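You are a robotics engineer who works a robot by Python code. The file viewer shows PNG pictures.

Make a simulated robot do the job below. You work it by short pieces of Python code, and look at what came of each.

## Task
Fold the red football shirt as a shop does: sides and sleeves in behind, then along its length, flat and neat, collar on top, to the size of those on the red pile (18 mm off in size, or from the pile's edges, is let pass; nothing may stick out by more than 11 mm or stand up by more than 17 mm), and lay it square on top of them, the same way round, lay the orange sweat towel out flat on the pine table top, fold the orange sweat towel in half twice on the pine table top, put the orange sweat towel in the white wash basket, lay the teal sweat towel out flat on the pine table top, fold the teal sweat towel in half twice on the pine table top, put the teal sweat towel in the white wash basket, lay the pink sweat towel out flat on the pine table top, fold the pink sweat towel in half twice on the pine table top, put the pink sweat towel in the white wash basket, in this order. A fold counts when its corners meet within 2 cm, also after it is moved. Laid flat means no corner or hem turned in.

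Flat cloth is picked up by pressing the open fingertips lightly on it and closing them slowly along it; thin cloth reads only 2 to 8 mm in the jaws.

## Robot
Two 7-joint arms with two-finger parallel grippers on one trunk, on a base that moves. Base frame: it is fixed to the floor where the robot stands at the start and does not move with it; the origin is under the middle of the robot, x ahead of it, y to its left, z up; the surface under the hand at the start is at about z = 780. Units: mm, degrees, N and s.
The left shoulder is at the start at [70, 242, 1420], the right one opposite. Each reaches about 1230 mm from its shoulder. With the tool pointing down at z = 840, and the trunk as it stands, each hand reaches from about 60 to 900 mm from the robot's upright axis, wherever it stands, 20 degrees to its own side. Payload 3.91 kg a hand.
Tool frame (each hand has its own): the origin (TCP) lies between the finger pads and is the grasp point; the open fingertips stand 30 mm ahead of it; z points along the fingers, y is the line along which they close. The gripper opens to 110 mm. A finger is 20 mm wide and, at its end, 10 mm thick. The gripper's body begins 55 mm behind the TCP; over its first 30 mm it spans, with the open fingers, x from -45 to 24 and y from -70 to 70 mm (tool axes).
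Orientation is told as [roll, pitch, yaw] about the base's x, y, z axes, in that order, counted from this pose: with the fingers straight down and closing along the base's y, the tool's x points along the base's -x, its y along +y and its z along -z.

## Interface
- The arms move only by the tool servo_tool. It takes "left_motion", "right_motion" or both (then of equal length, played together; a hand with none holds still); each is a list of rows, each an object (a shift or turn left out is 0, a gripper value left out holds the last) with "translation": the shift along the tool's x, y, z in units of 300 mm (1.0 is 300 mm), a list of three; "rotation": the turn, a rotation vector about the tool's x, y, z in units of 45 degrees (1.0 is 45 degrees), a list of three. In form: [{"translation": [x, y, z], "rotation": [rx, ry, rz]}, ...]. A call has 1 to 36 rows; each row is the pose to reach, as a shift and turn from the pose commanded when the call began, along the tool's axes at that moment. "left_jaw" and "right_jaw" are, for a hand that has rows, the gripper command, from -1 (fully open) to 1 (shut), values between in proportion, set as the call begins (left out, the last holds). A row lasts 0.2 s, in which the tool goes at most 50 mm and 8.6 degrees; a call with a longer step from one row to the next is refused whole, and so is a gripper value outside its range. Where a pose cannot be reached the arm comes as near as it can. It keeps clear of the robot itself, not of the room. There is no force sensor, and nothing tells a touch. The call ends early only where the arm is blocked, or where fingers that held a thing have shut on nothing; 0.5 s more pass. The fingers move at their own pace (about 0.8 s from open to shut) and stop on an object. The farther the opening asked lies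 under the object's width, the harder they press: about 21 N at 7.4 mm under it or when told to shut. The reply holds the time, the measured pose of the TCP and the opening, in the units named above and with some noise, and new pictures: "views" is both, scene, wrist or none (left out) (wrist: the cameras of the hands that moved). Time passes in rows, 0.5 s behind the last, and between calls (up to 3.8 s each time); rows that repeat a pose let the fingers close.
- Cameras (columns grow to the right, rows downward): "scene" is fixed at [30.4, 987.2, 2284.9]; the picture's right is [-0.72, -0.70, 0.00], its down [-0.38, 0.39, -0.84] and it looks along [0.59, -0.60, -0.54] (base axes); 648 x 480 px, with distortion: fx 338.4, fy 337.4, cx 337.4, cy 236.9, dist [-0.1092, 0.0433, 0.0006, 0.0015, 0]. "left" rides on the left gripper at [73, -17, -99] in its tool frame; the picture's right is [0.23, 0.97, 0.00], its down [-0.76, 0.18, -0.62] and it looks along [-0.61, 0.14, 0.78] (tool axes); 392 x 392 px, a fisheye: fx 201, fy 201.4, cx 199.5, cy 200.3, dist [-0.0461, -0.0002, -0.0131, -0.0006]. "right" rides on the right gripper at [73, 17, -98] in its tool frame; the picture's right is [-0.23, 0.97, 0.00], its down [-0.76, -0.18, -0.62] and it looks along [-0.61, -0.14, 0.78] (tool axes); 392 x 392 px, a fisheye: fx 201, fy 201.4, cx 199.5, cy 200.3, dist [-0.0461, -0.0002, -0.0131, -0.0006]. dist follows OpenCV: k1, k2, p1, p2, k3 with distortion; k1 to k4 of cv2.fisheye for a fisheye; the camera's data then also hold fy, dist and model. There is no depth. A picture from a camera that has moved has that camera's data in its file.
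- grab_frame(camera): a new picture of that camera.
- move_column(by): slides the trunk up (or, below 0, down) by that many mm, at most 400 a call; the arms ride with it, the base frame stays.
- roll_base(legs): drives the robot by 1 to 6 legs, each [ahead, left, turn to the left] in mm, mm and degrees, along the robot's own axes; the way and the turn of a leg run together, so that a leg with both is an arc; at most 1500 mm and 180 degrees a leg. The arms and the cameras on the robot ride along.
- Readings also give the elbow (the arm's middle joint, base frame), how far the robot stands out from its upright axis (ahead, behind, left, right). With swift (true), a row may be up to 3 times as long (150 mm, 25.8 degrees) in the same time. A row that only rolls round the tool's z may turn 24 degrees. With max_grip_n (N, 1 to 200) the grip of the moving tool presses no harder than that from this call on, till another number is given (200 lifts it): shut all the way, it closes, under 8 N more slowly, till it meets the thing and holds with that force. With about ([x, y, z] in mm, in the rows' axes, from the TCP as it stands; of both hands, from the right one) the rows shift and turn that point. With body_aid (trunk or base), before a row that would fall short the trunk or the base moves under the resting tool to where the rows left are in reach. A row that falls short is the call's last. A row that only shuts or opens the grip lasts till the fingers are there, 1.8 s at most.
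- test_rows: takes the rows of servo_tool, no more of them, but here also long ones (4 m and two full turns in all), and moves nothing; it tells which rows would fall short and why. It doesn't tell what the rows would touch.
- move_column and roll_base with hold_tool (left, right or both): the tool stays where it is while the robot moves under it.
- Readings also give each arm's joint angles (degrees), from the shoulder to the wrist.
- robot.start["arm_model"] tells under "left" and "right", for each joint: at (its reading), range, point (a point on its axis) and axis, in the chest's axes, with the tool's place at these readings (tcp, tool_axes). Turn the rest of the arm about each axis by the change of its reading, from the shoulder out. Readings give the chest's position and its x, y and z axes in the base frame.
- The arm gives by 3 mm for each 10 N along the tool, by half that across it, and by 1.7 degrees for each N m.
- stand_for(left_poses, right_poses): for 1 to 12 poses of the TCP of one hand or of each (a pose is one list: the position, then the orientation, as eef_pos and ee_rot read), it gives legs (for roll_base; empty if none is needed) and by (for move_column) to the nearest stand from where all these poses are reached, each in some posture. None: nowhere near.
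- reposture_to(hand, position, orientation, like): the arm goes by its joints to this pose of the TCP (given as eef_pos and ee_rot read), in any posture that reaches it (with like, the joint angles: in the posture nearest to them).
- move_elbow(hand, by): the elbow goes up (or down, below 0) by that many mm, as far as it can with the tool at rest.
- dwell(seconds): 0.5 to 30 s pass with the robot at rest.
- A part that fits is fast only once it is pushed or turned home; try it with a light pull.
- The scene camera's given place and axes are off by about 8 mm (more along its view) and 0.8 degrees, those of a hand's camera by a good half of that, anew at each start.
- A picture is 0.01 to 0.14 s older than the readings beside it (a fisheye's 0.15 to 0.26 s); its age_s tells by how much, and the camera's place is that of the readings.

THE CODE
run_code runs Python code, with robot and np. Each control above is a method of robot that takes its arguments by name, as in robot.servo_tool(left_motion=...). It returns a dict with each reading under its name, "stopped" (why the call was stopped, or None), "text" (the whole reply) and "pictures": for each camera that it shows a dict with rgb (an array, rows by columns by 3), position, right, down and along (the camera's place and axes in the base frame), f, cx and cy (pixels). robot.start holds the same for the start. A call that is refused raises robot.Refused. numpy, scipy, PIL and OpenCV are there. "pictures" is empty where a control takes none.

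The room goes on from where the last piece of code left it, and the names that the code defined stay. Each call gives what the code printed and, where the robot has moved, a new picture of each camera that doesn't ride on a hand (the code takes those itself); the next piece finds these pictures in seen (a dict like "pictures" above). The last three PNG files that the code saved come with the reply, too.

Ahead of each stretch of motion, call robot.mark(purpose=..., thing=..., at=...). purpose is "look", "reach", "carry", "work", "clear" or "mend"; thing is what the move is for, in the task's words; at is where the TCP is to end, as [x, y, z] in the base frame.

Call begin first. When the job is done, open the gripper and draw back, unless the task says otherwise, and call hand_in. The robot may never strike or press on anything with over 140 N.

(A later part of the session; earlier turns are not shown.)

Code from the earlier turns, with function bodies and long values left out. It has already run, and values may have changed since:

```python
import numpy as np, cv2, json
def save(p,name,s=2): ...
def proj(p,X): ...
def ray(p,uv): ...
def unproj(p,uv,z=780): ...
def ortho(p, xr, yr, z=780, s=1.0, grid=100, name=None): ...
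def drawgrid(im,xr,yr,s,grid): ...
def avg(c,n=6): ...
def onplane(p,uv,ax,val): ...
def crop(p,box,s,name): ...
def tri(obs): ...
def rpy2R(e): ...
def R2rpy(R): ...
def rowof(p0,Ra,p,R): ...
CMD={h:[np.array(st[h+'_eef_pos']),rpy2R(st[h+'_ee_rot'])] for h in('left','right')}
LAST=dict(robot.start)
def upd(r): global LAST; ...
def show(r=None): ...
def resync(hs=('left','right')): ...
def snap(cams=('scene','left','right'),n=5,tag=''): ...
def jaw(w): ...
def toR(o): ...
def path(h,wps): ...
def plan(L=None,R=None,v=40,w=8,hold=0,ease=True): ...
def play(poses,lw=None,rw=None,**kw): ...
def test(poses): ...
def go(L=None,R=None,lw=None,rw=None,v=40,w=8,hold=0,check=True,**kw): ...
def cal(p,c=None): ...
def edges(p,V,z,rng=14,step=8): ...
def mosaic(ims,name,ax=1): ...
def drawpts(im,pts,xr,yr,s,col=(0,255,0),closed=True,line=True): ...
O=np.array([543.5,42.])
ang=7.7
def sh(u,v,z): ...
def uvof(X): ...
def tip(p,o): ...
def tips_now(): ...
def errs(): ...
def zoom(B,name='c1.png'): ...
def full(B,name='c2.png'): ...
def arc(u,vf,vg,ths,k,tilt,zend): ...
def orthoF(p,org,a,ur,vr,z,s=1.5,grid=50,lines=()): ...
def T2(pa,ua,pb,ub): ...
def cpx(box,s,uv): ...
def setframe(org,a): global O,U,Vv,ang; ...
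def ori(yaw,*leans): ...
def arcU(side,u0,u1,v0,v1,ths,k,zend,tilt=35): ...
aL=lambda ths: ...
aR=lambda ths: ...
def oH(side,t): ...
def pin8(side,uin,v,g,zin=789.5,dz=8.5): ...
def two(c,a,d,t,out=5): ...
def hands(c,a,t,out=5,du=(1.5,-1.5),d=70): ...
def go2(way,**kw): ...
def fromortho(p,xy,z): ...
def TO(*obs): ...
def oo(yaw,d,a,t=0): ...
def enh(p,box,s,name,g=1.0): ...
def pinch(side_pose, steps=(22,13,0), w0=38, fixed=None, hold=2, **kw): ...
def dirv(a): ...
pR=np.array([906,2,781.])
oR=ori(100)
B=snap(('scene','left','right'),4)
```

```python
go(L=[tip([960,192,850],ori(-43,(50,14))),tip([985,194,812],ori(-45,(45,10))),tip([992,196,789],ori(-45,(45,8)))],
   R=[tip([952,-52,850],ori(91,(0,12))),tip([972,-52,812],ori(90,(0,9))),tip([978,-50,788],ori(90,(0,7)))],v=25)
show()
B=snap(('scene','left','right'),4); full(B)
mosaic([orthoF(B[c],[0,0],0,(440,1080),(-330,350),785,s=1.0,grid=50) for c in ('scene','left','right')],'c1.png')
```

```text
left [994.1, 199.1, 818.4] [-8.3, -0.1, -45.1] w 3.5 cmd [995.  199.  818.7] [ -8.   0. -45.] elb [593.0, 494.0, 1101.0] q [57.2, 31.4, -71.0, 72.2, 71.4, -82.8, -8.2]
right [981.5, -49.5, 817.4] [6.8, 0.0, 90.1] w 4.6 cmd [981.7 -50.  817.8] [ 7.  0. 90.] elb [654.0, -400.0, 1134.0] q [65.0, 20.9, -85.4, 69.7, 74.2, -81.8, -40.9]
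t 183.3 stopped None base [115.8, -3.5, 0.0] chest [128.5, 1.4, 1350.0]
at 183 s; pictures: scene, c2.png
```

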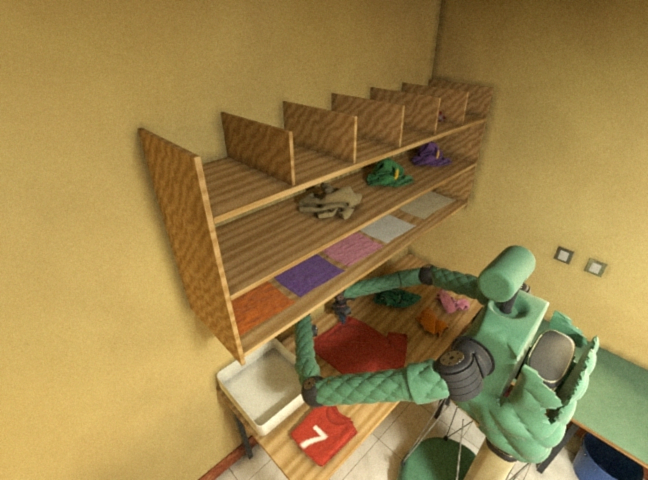

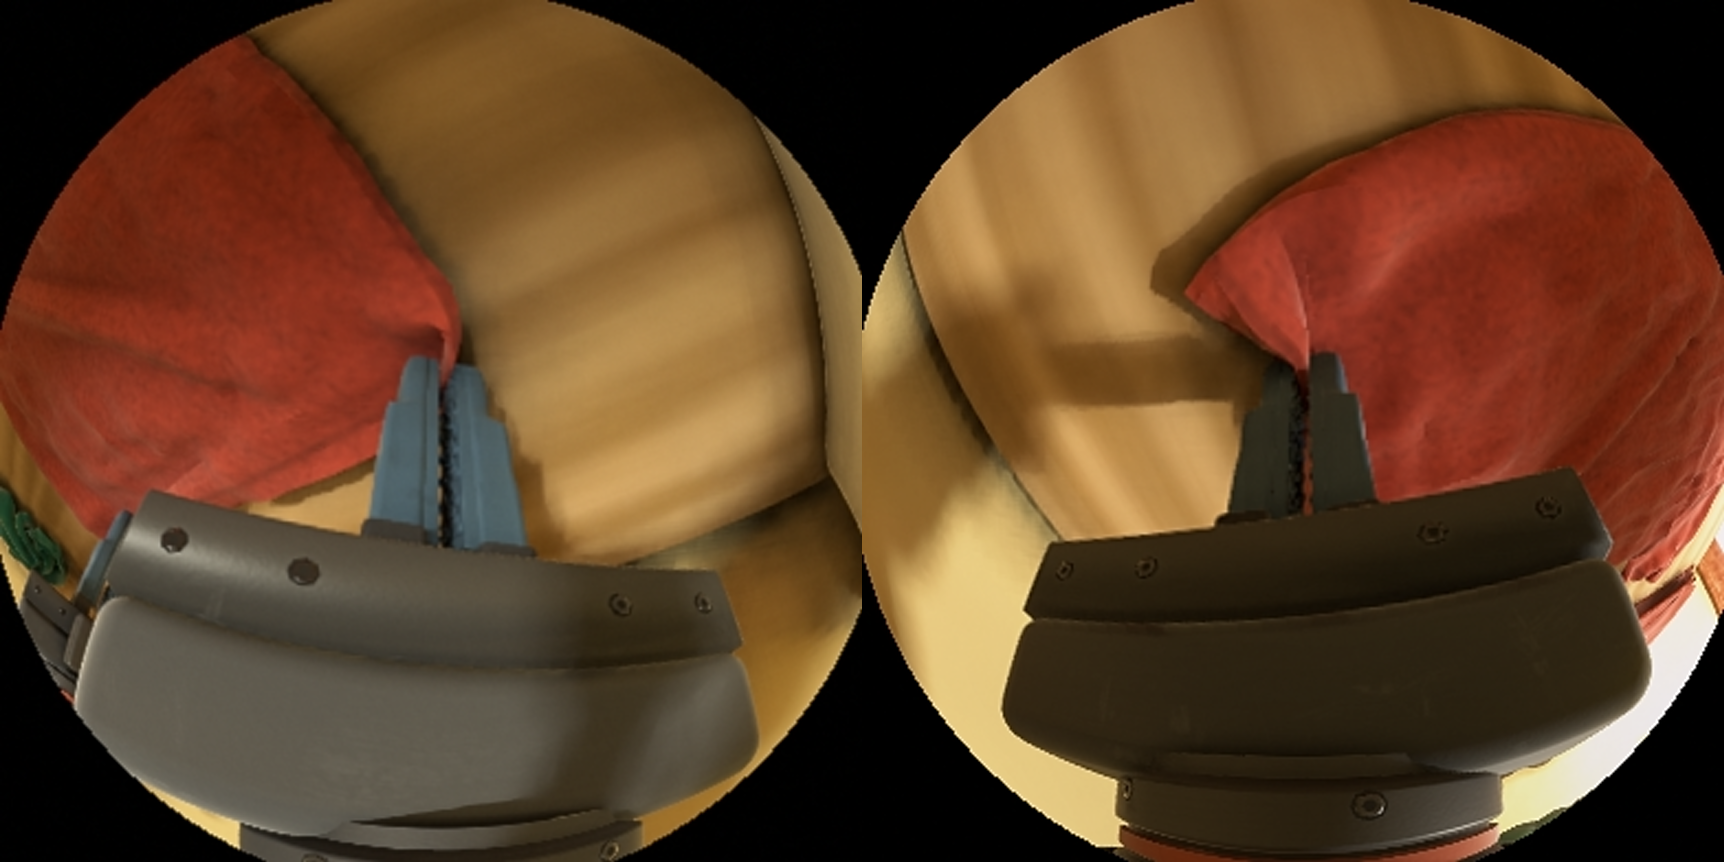

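View /workdir/runs/start0/c1.png

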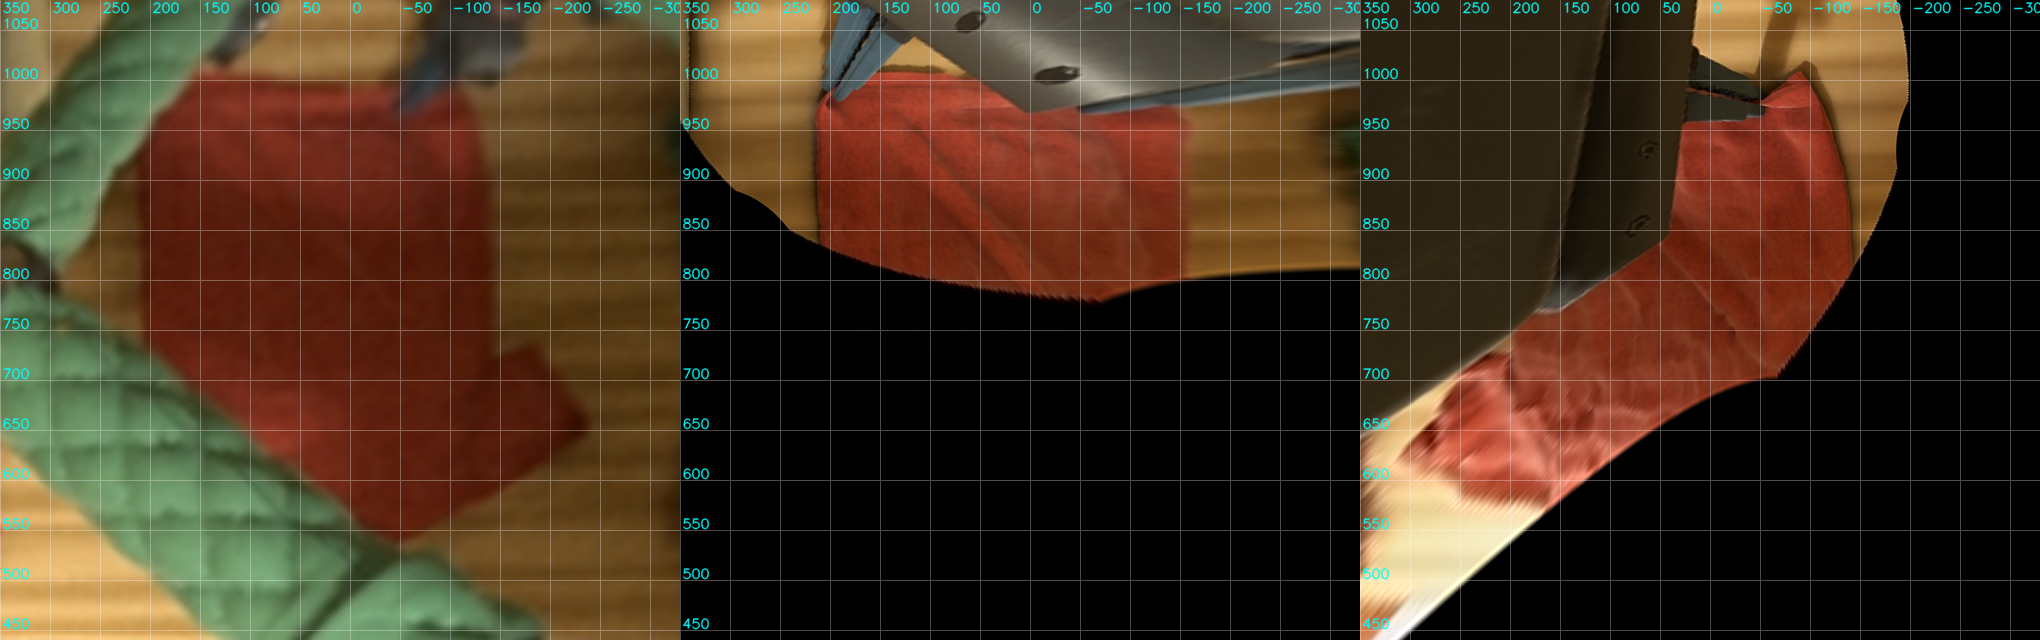

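```python
go(L=[tip([994,198,797],ori(-45,(45,8)))],R=[tip([982,-84,797],ori(90,(0,7)))],v=15)
show()
B=snap(('scene','left','right'),4); full(B)
mosaic([orthoF(B[c],[0,0],0,(440,1080),(-330,350),785,s=1.0,grid=50) for c in ('scene','left','right')],'c4.png')
```

```text
left [997.5, 200.0, 826.7] [-8.4, -0.3, -45.0] w 4.3 cmd [997.  201.  826.7] [ -8.   0. -45.] elb [594.0, 496.0, 1103.0] q [57.6, 31.6, -70.6, 72.4, 71.7, -83.3, -8.3]
right [986.1, -83.4, 826.1] [6.8, -0.2, 90.1] w 4.3 cmd [985.7 -84.  826.8] [ 7.  0. 90.] elb [650.0, -426.0, 1143.0] q [65.8, 23.7, -85.7, 71.1, 75.5, -81.7, -42.4]
t 184.5 stopped None base [115.8, -3.5, 0.0] chest [128.8, 1.0, 1348.6]
at 185 s; pictures: scene, c2.png
```

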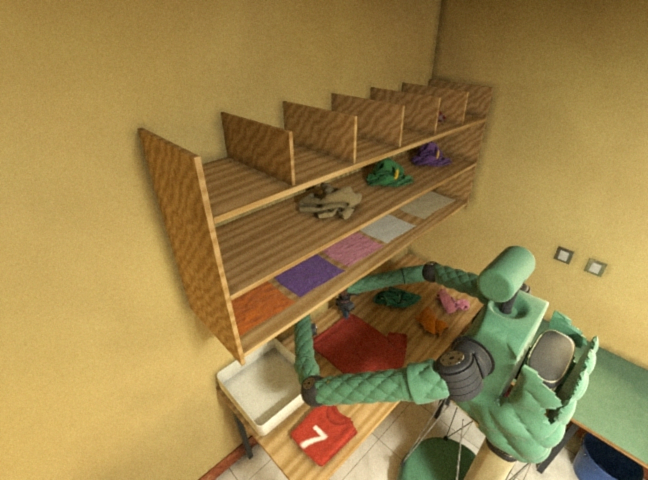

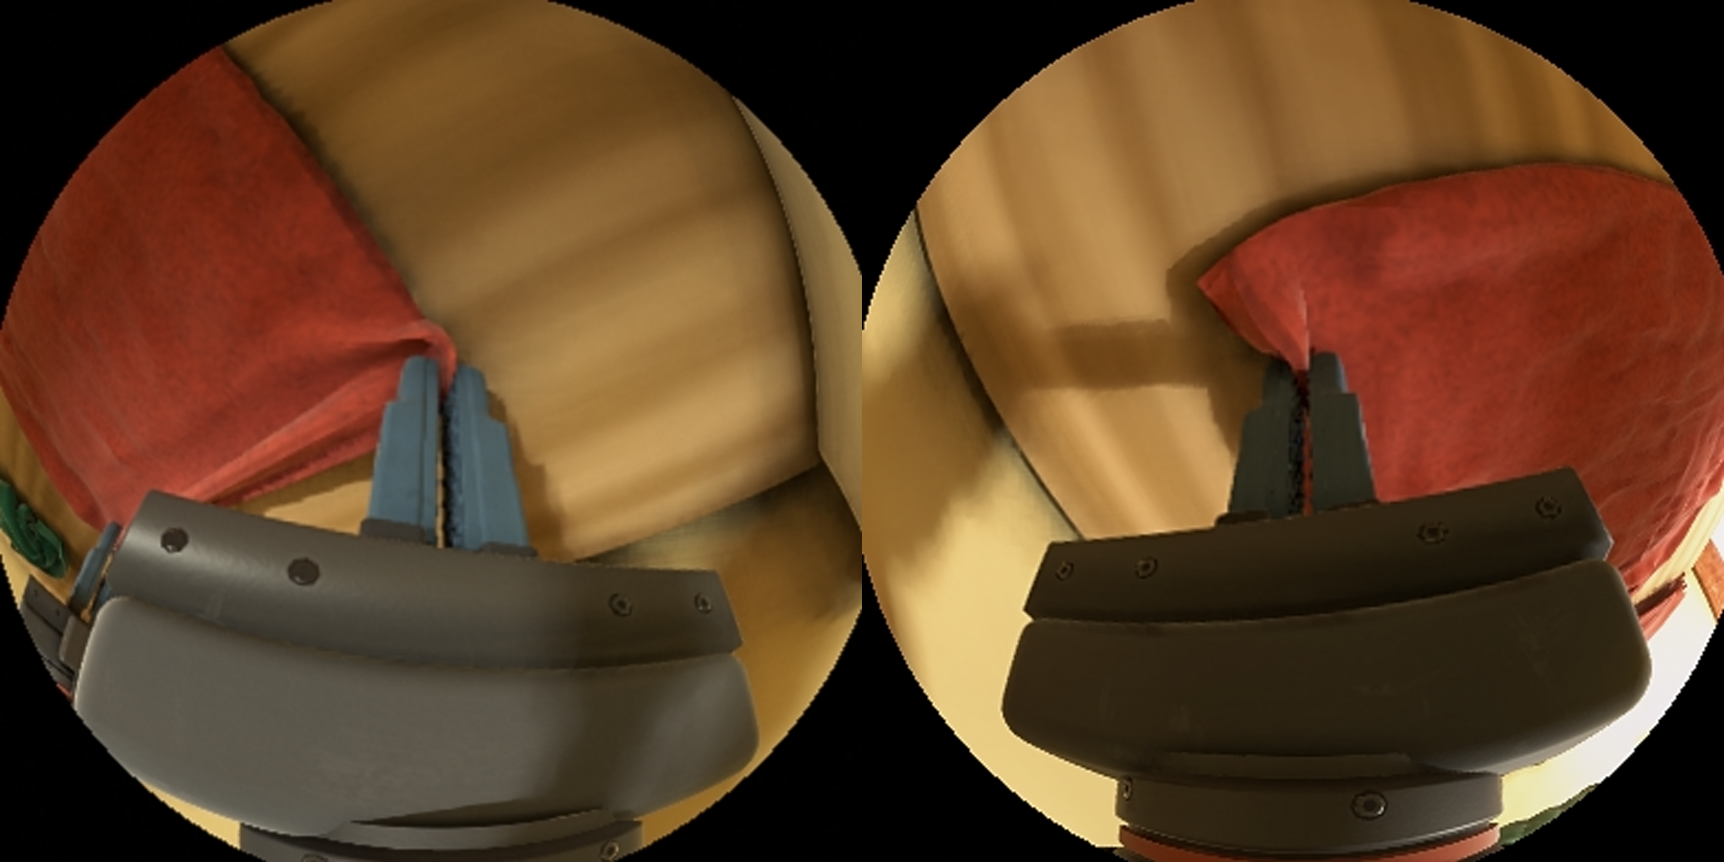

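View /workdir/runs/start0/c4.png

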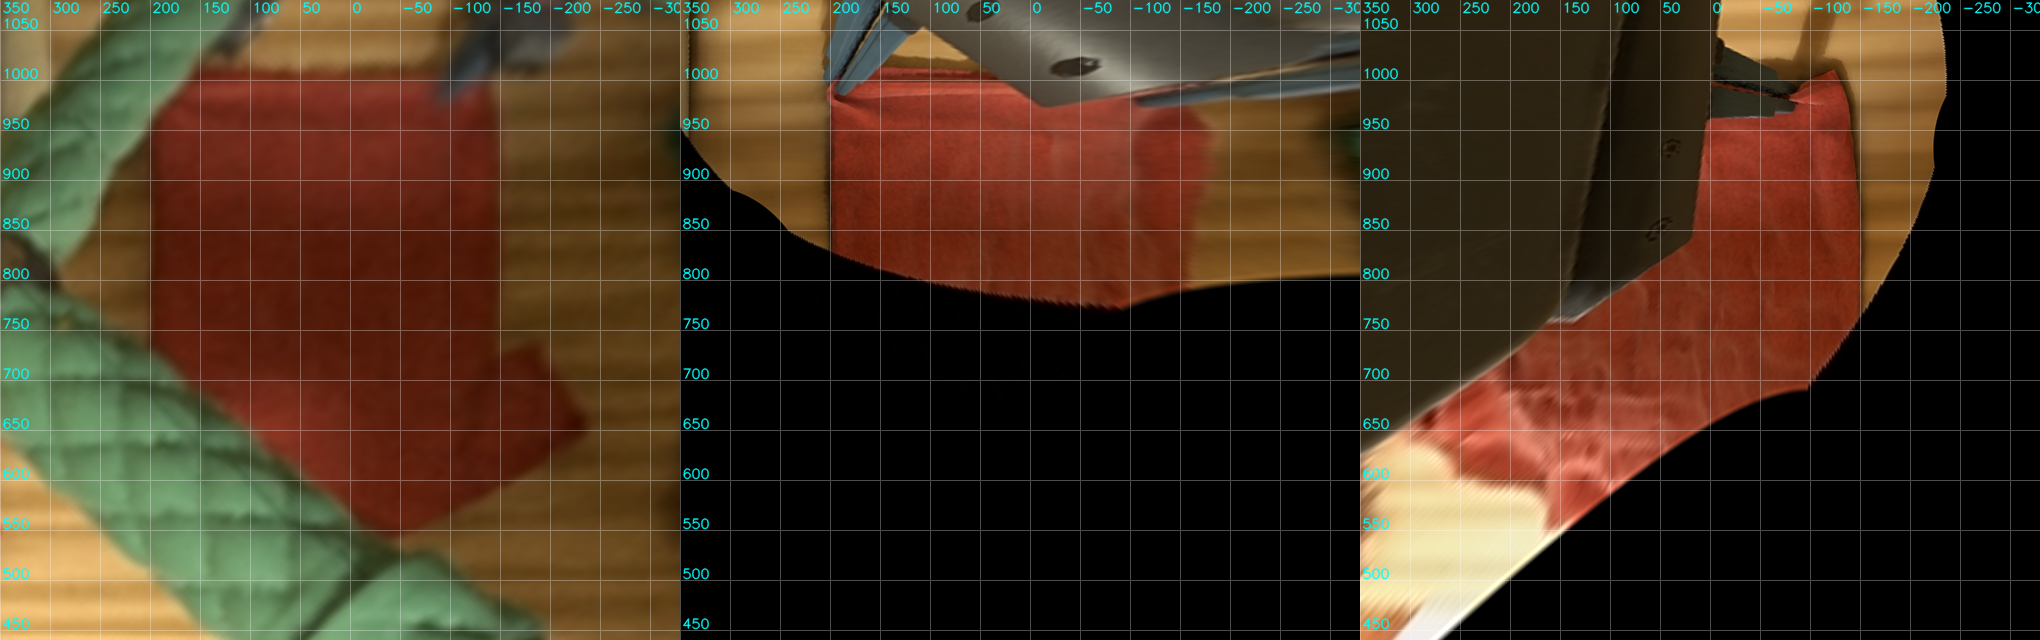

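```python
go(L=[tip([994,198,790],ori(-45,(45,8)))],R=[tip([982,-79,788],ori(90,(0,7)))],v=15)
go(R=[tip([996,-79,788],ori(90,(0,7)))],rw=38,v=8,hold=2)
robot.mark(purpose='reach',thing='red football shirt, left sleeve',at=[610,110,970])
go(R=[tip([1000,-80,830],ori(88,(0,4))),tip([900,-60,890],ori(65)),tip([740,20,930],ori(30)),tip([610,110,940],ori(0))],v=48,w=8.4)
show()
B=snap(('scene','left','right'),4); full(B)
mosaic([orthoF(B[c],[0,0],0,(440,1080),(-330,350),785,s=1.4,grid=50) for c in ('scene','right')],'c1.png')
```

```text
left [996.8, 200.6, 819.3] [-8.3, -0.1, -45.1] w 3.8 cmd [997.  201.  819.7] [ -8.   0. -45.] elb [596.0, 493.0, 1104.0] q [57.9, 31.3, -71.8, 71.6, 72.0, -82.4, -8.5]
right [610.2, 110.0, 969.2] [-0.1, -0.1, -0.1] w 38.3 cmd [610. 110. 970.] [0. 0. 0.] elb [636.0, -384.0, 1087.0] q [59.4, 19.1, -83.9, 121.5, 62.1, -101.0, 98.2]
t 189.3 stopped None base [115.8, -3.5, 0.0] chest [127.0, 1.9, 1349.3]
at 189 s; pictures: scene, c2.png, c1.png
```

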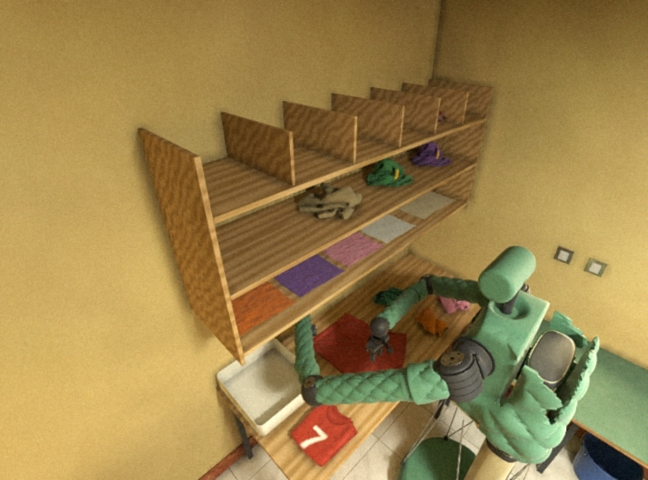

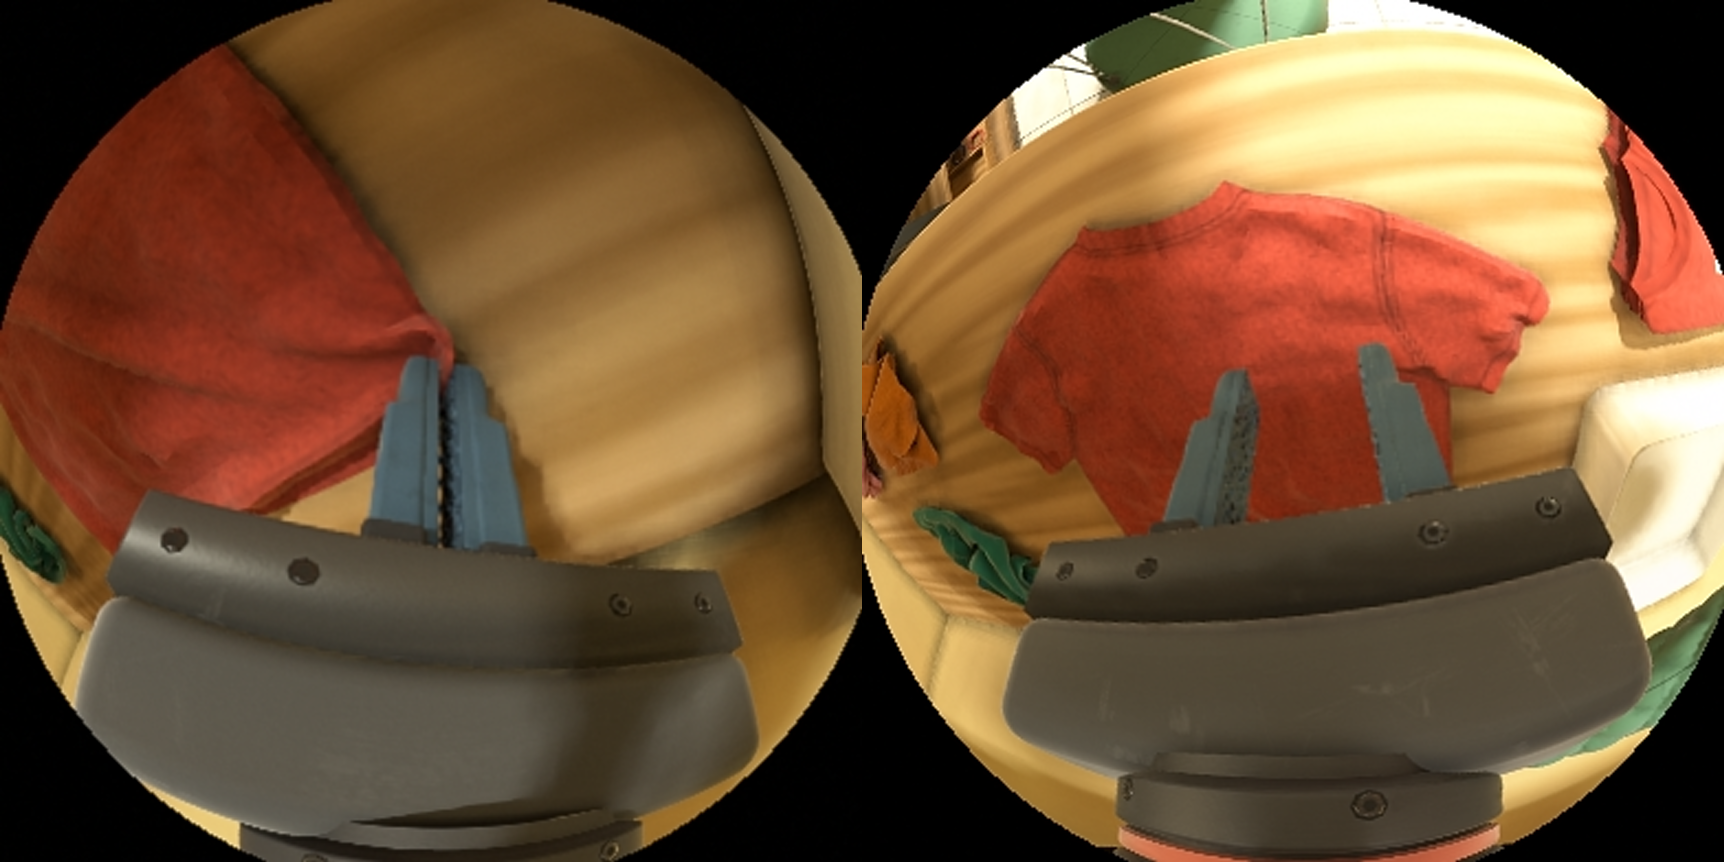

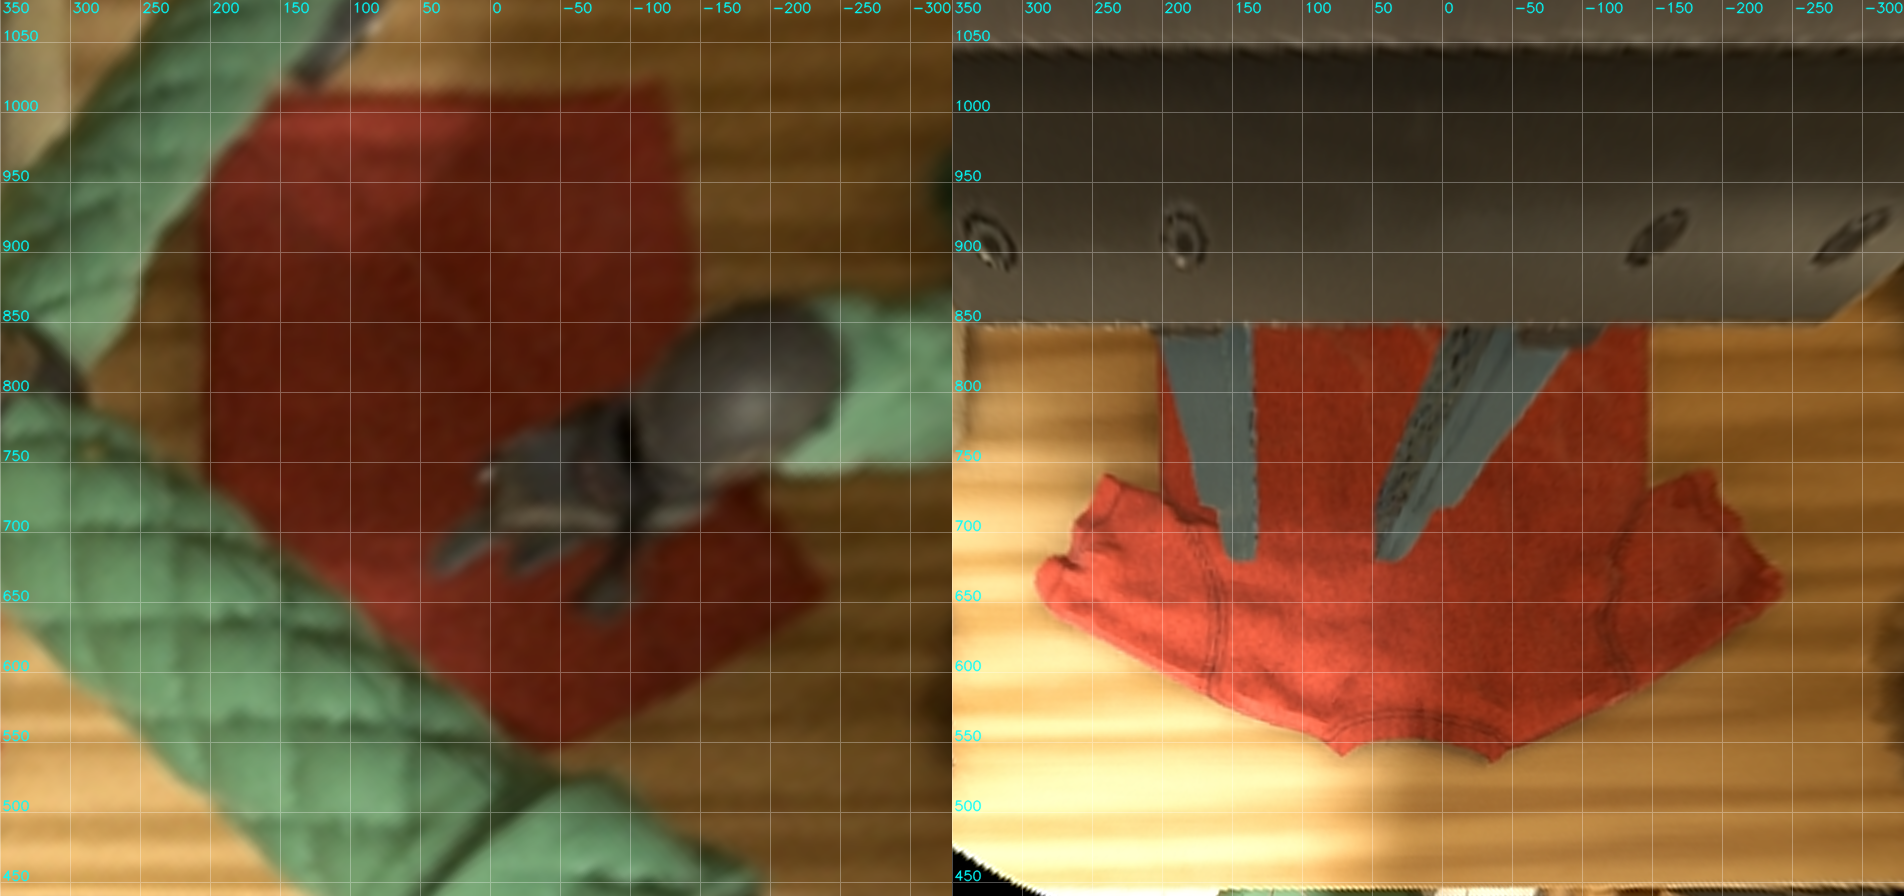

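```python
setframe([538.5,18],2.4)
B0=B
robot.mark(purpose='reach',thing='red football shirt, left sleeve',at=[665,270,812])
go(R=[tip([650,230,890],ori(2.4)),tip([664,268,835],ori(2.4))],v=42)
show()
B=snap(('scene','right'),4); full(B)
mosaic([orthoF(p,[0,0],0,(520,780),(100,340),787,s=3,grid=20) for p in (B0['right'],B['right'])],'c1.png')
```

```text
left [996.6, 200.8, 819.2] [-8.3, -0.1, -45.1] w 3.8 cmd [997.  201.  819.7] [ -8.   0. -45.] elb [596.0, 493.0, 1104.0] q [57.9, 31.3, -71.9, 71.7, 72.0, -82.5, -8.3]
right [664.4, 268.9, 864.0] [-0.1, -0.1, 2.4] w 38.3 cmd [664. 268. 865.] [0.  0.  2.4] elb [639.0, -234.0, 1056.0] q [57.2, 3.1, -88.7, 96.3, 56.6, -92.8, 89.5]
t 191.0 stopped None base [115.8, -3.5, 0.0] chest [127.3, 3.9, 1348.8]
at 191 s; pictures: scene, c2.png, c1.png
```

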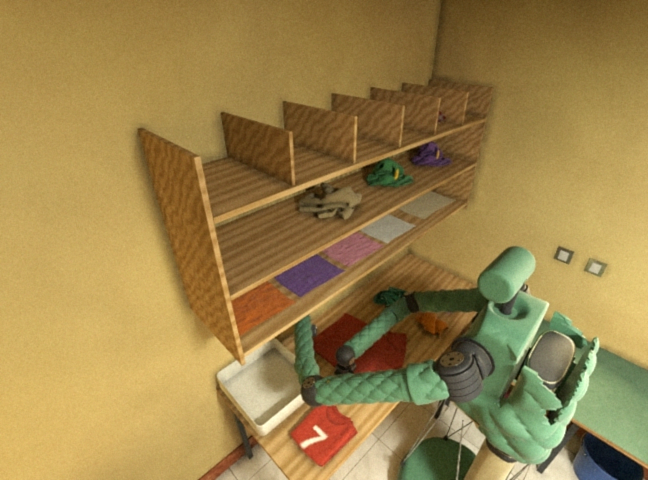

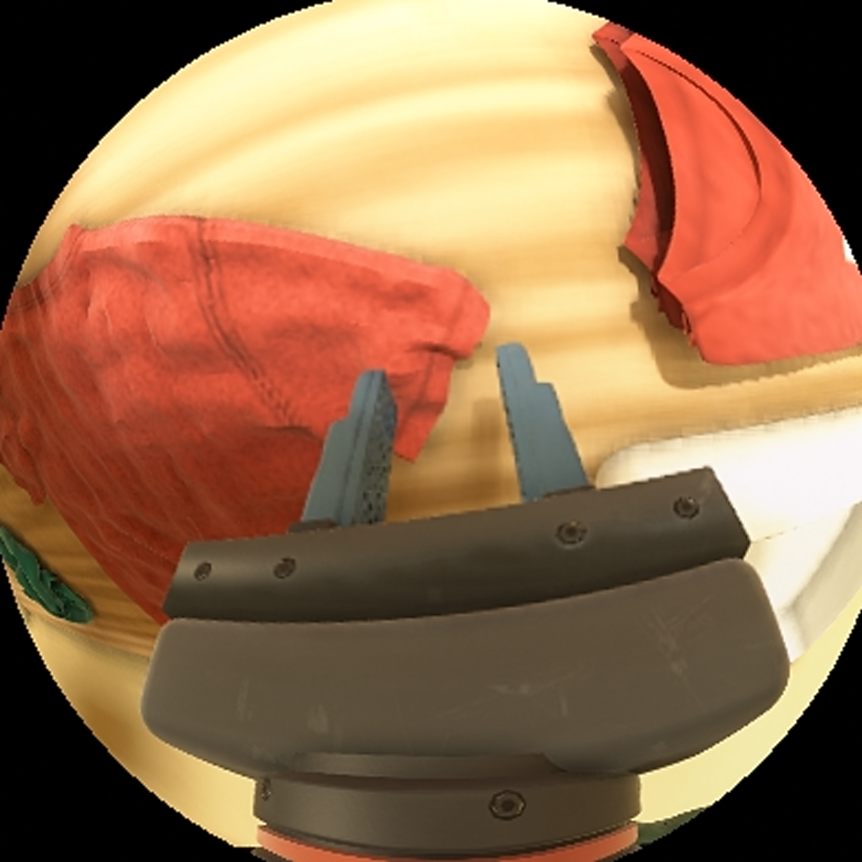

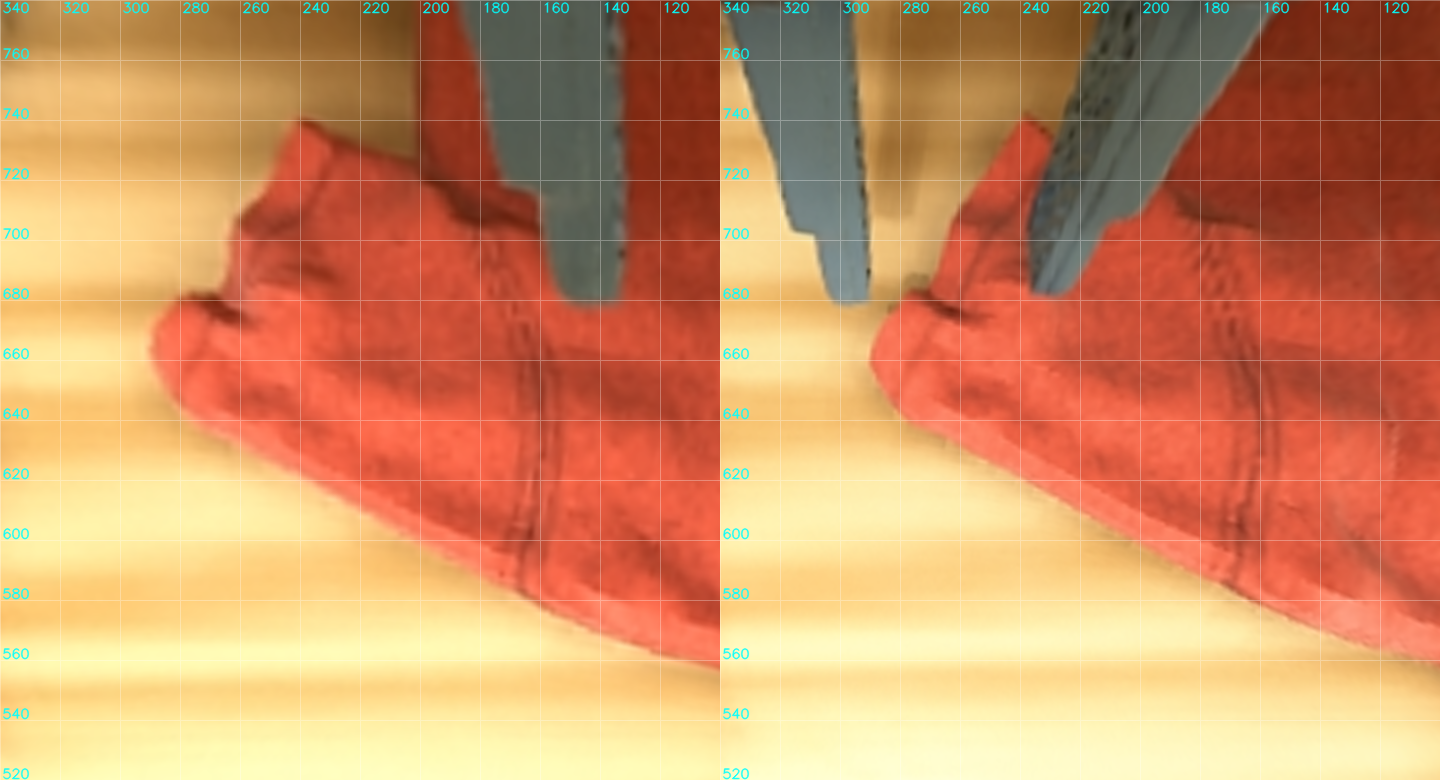

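```python
pR=np.array([660,272,781.]); oR=ori(2.4)
go(R=[tip(pR+[0,0,15],oR),tip(pR,oR)],v=25,hold=1)
pinch({'right':(pR,oR)},fixed={'right':dirv(-87.6)})
print(LAST['right_width'])
robot.mark(purpose='work',thing='red football shirt, left side and sleeve',at=list(sh(131,-16,825)))
uR,vR=uvof(CMD['right'][0]); print(uR,vR)
ths=[25,50,75,100,125,150,168,180]
R=arc(uR-1,108,vR,ths,0.95,35,802)
L=[]
for th in ths:
    t=np.radians(th); f=th/180; r=163-103
    g=np.clip((th-40)/140,0,1)
    L.append(tip(sh(462,103+r*np.cos(t),790+r*np.sin(t)+(799-790)*f),ori(-45+75*f,(45,8*(1-f)),(-85,28*g))))
go(L=L,R=R,v=30)
show()
B=snap(('scene','left','right'),4); full(B)
mosaic([orthoF(B[c],O,ang,(-40,520),(-200,200),790,s=1.5,grid=50,lines=([(-40,96),(520,96)],)) for c in ('scene','left','right')],'c1.png')
```

```text
4.3
132.02983990422803 231.68930691701226
left [998.7, 66.6, 825.4] [25.6, -11.3, 27.3] w 3.2 cmd [999.5  66.3 825.5] [ 25.7 -11.4  27.4] elb [654.0, 333.0, 1097.0] q [61.0, 13.4, -78.8, 63.8, 46.5, -103.4, 79.0]
right [670.9, -8.7, 826.7] [34.9, -0.3, 2.4] w 3.8 cmd [670.8  -9.4 826.6] [35.   0.   2.4] elb [474.0, -576.0, 1036.0] q [41.7, 41.8, -76.2, 116.0, 64.1, -55.1, 63.2]
t 198.4 stopped None base [115.8, -3.5, 0.0] chest [126.5, -2.2, 1349.0]
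at 198 s; pictures: scene, c2.png, c1.png
```

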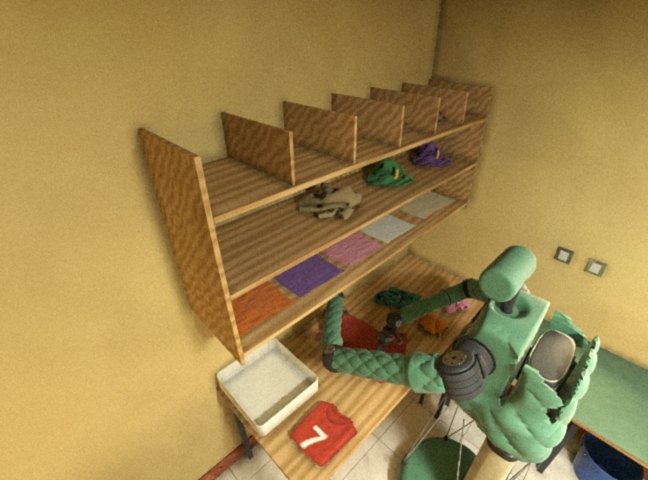

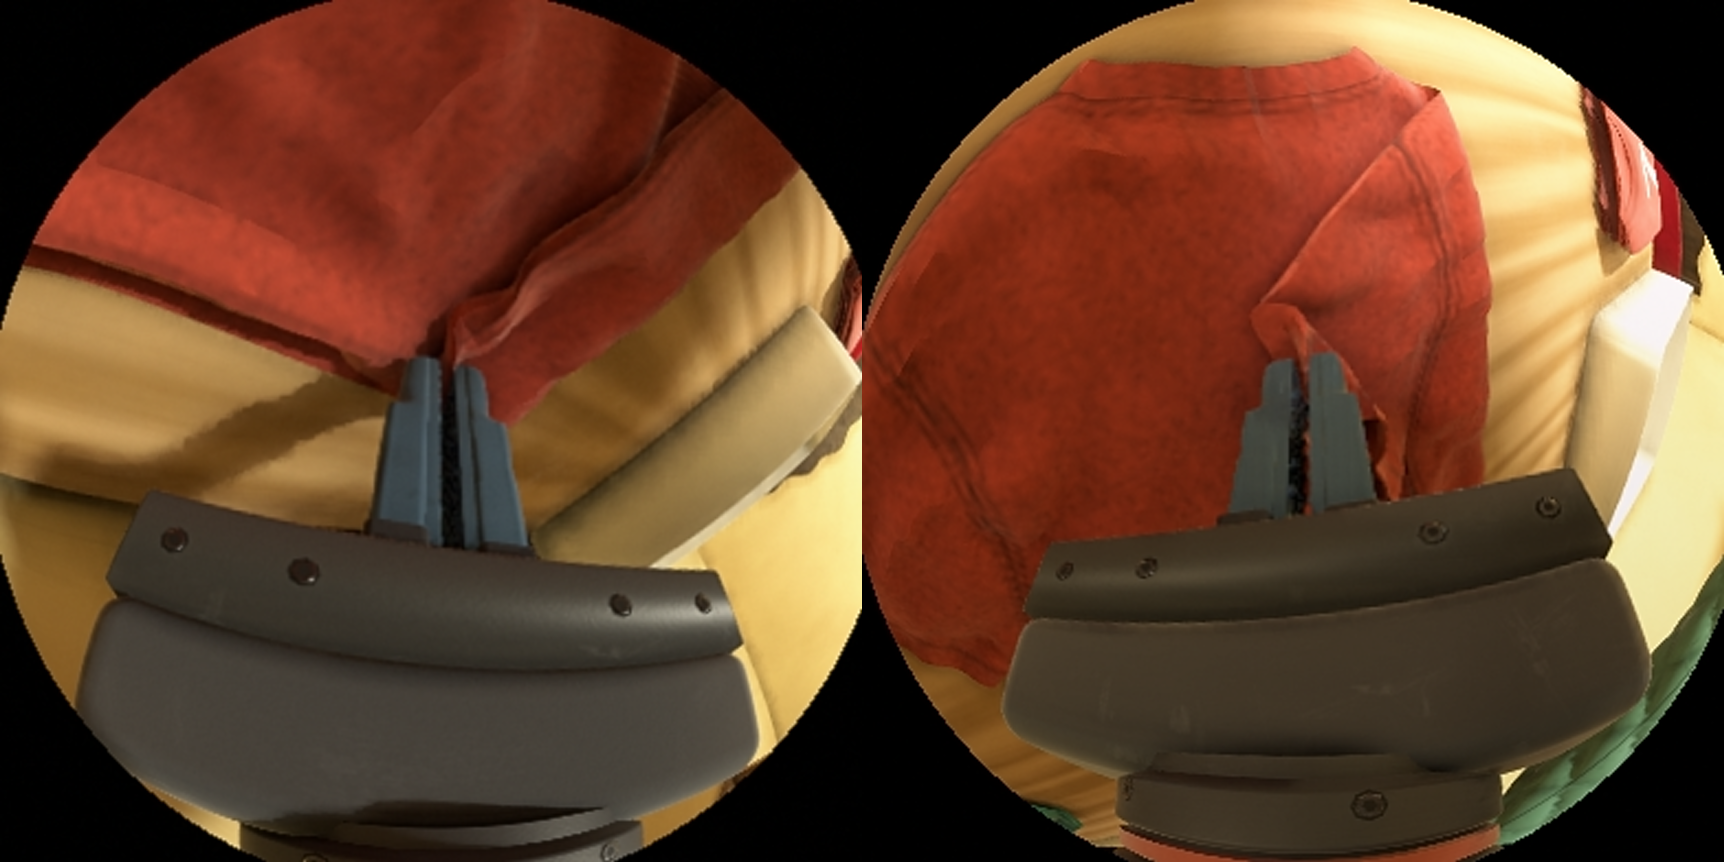

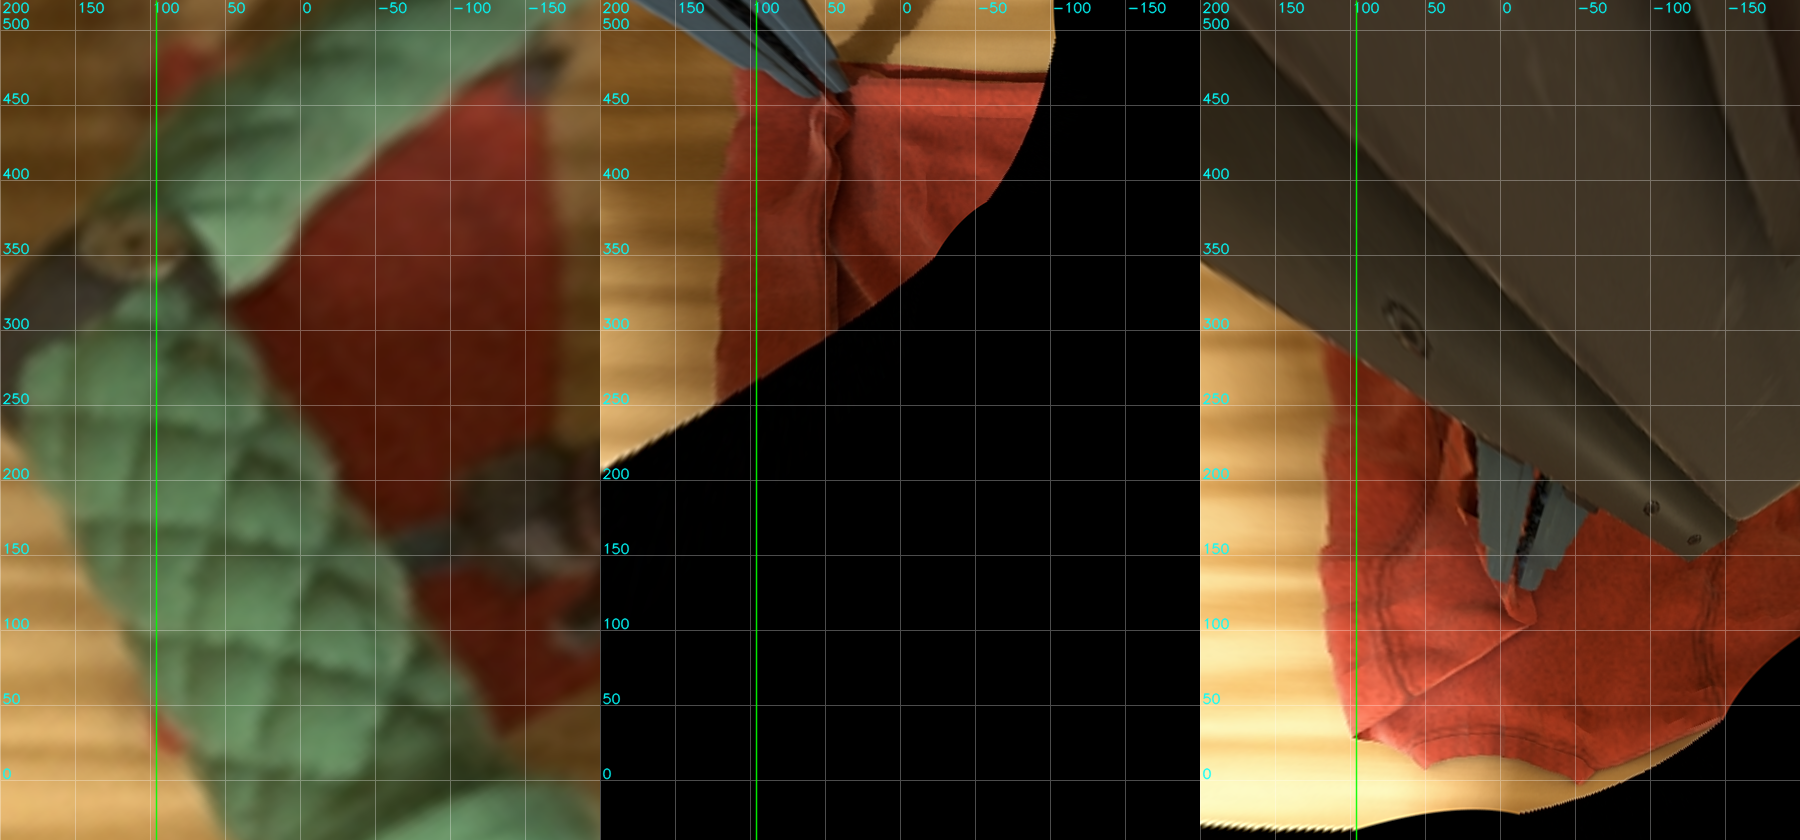

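```python
oLf=CMD['left'][1]; oRf=CMD['right'][1]
go(L=[tip(sh(464,20,799),oLf)],R=[tip(sh(110,-37,802),oRf)],v=15)
show()
B=snap(('scene','left','right'),4); full(B)
mosaic([orthoF(B[c],O,ang,(-40,520),(-200,200),793,s=1.5,grid=50,lines=([(-40,96),(520,96)],)) for c in ('scene','left','right')],'c1.png')
print([ (c,uvof(cal(B[c])['position']).round(),cal(B[c])['position'][2].round()) for c in ('left','right')])
```

```text
left [1001.7, 43.8, 826.3] [25.6, -11.3, 27.3] w 3.2 cmd [1002.5   43.4  825.5] [ 25.7 -11.4  27.4] elb [658.0, 311.0, 1097.0] q [61.2, 11.1, -78.6, 61.5, 46.2, -103.6, 79.1]
right [651.0, -31.0, 826.1] [35.3, 0.1, 2.5] w 3.8 cmd [650.7 -31.6 826.6] [35.   0.   2.4] elb [455.0, -597.0, 1043.0] q [40.2, 44.7, -76.0, 118.4, 64.2, -54.1, 62.7]
t 199.3 stopped None base [115.9, -3.4, 0.0] chest [126.0, -3.4, 1349.0]
[('left', array([409., -83.]), np.float64(891.0)), ('right', array([  34., -102.]), np.float64(924.0))]
at 200 s; pictures: scene, c2.png, c1.png
```

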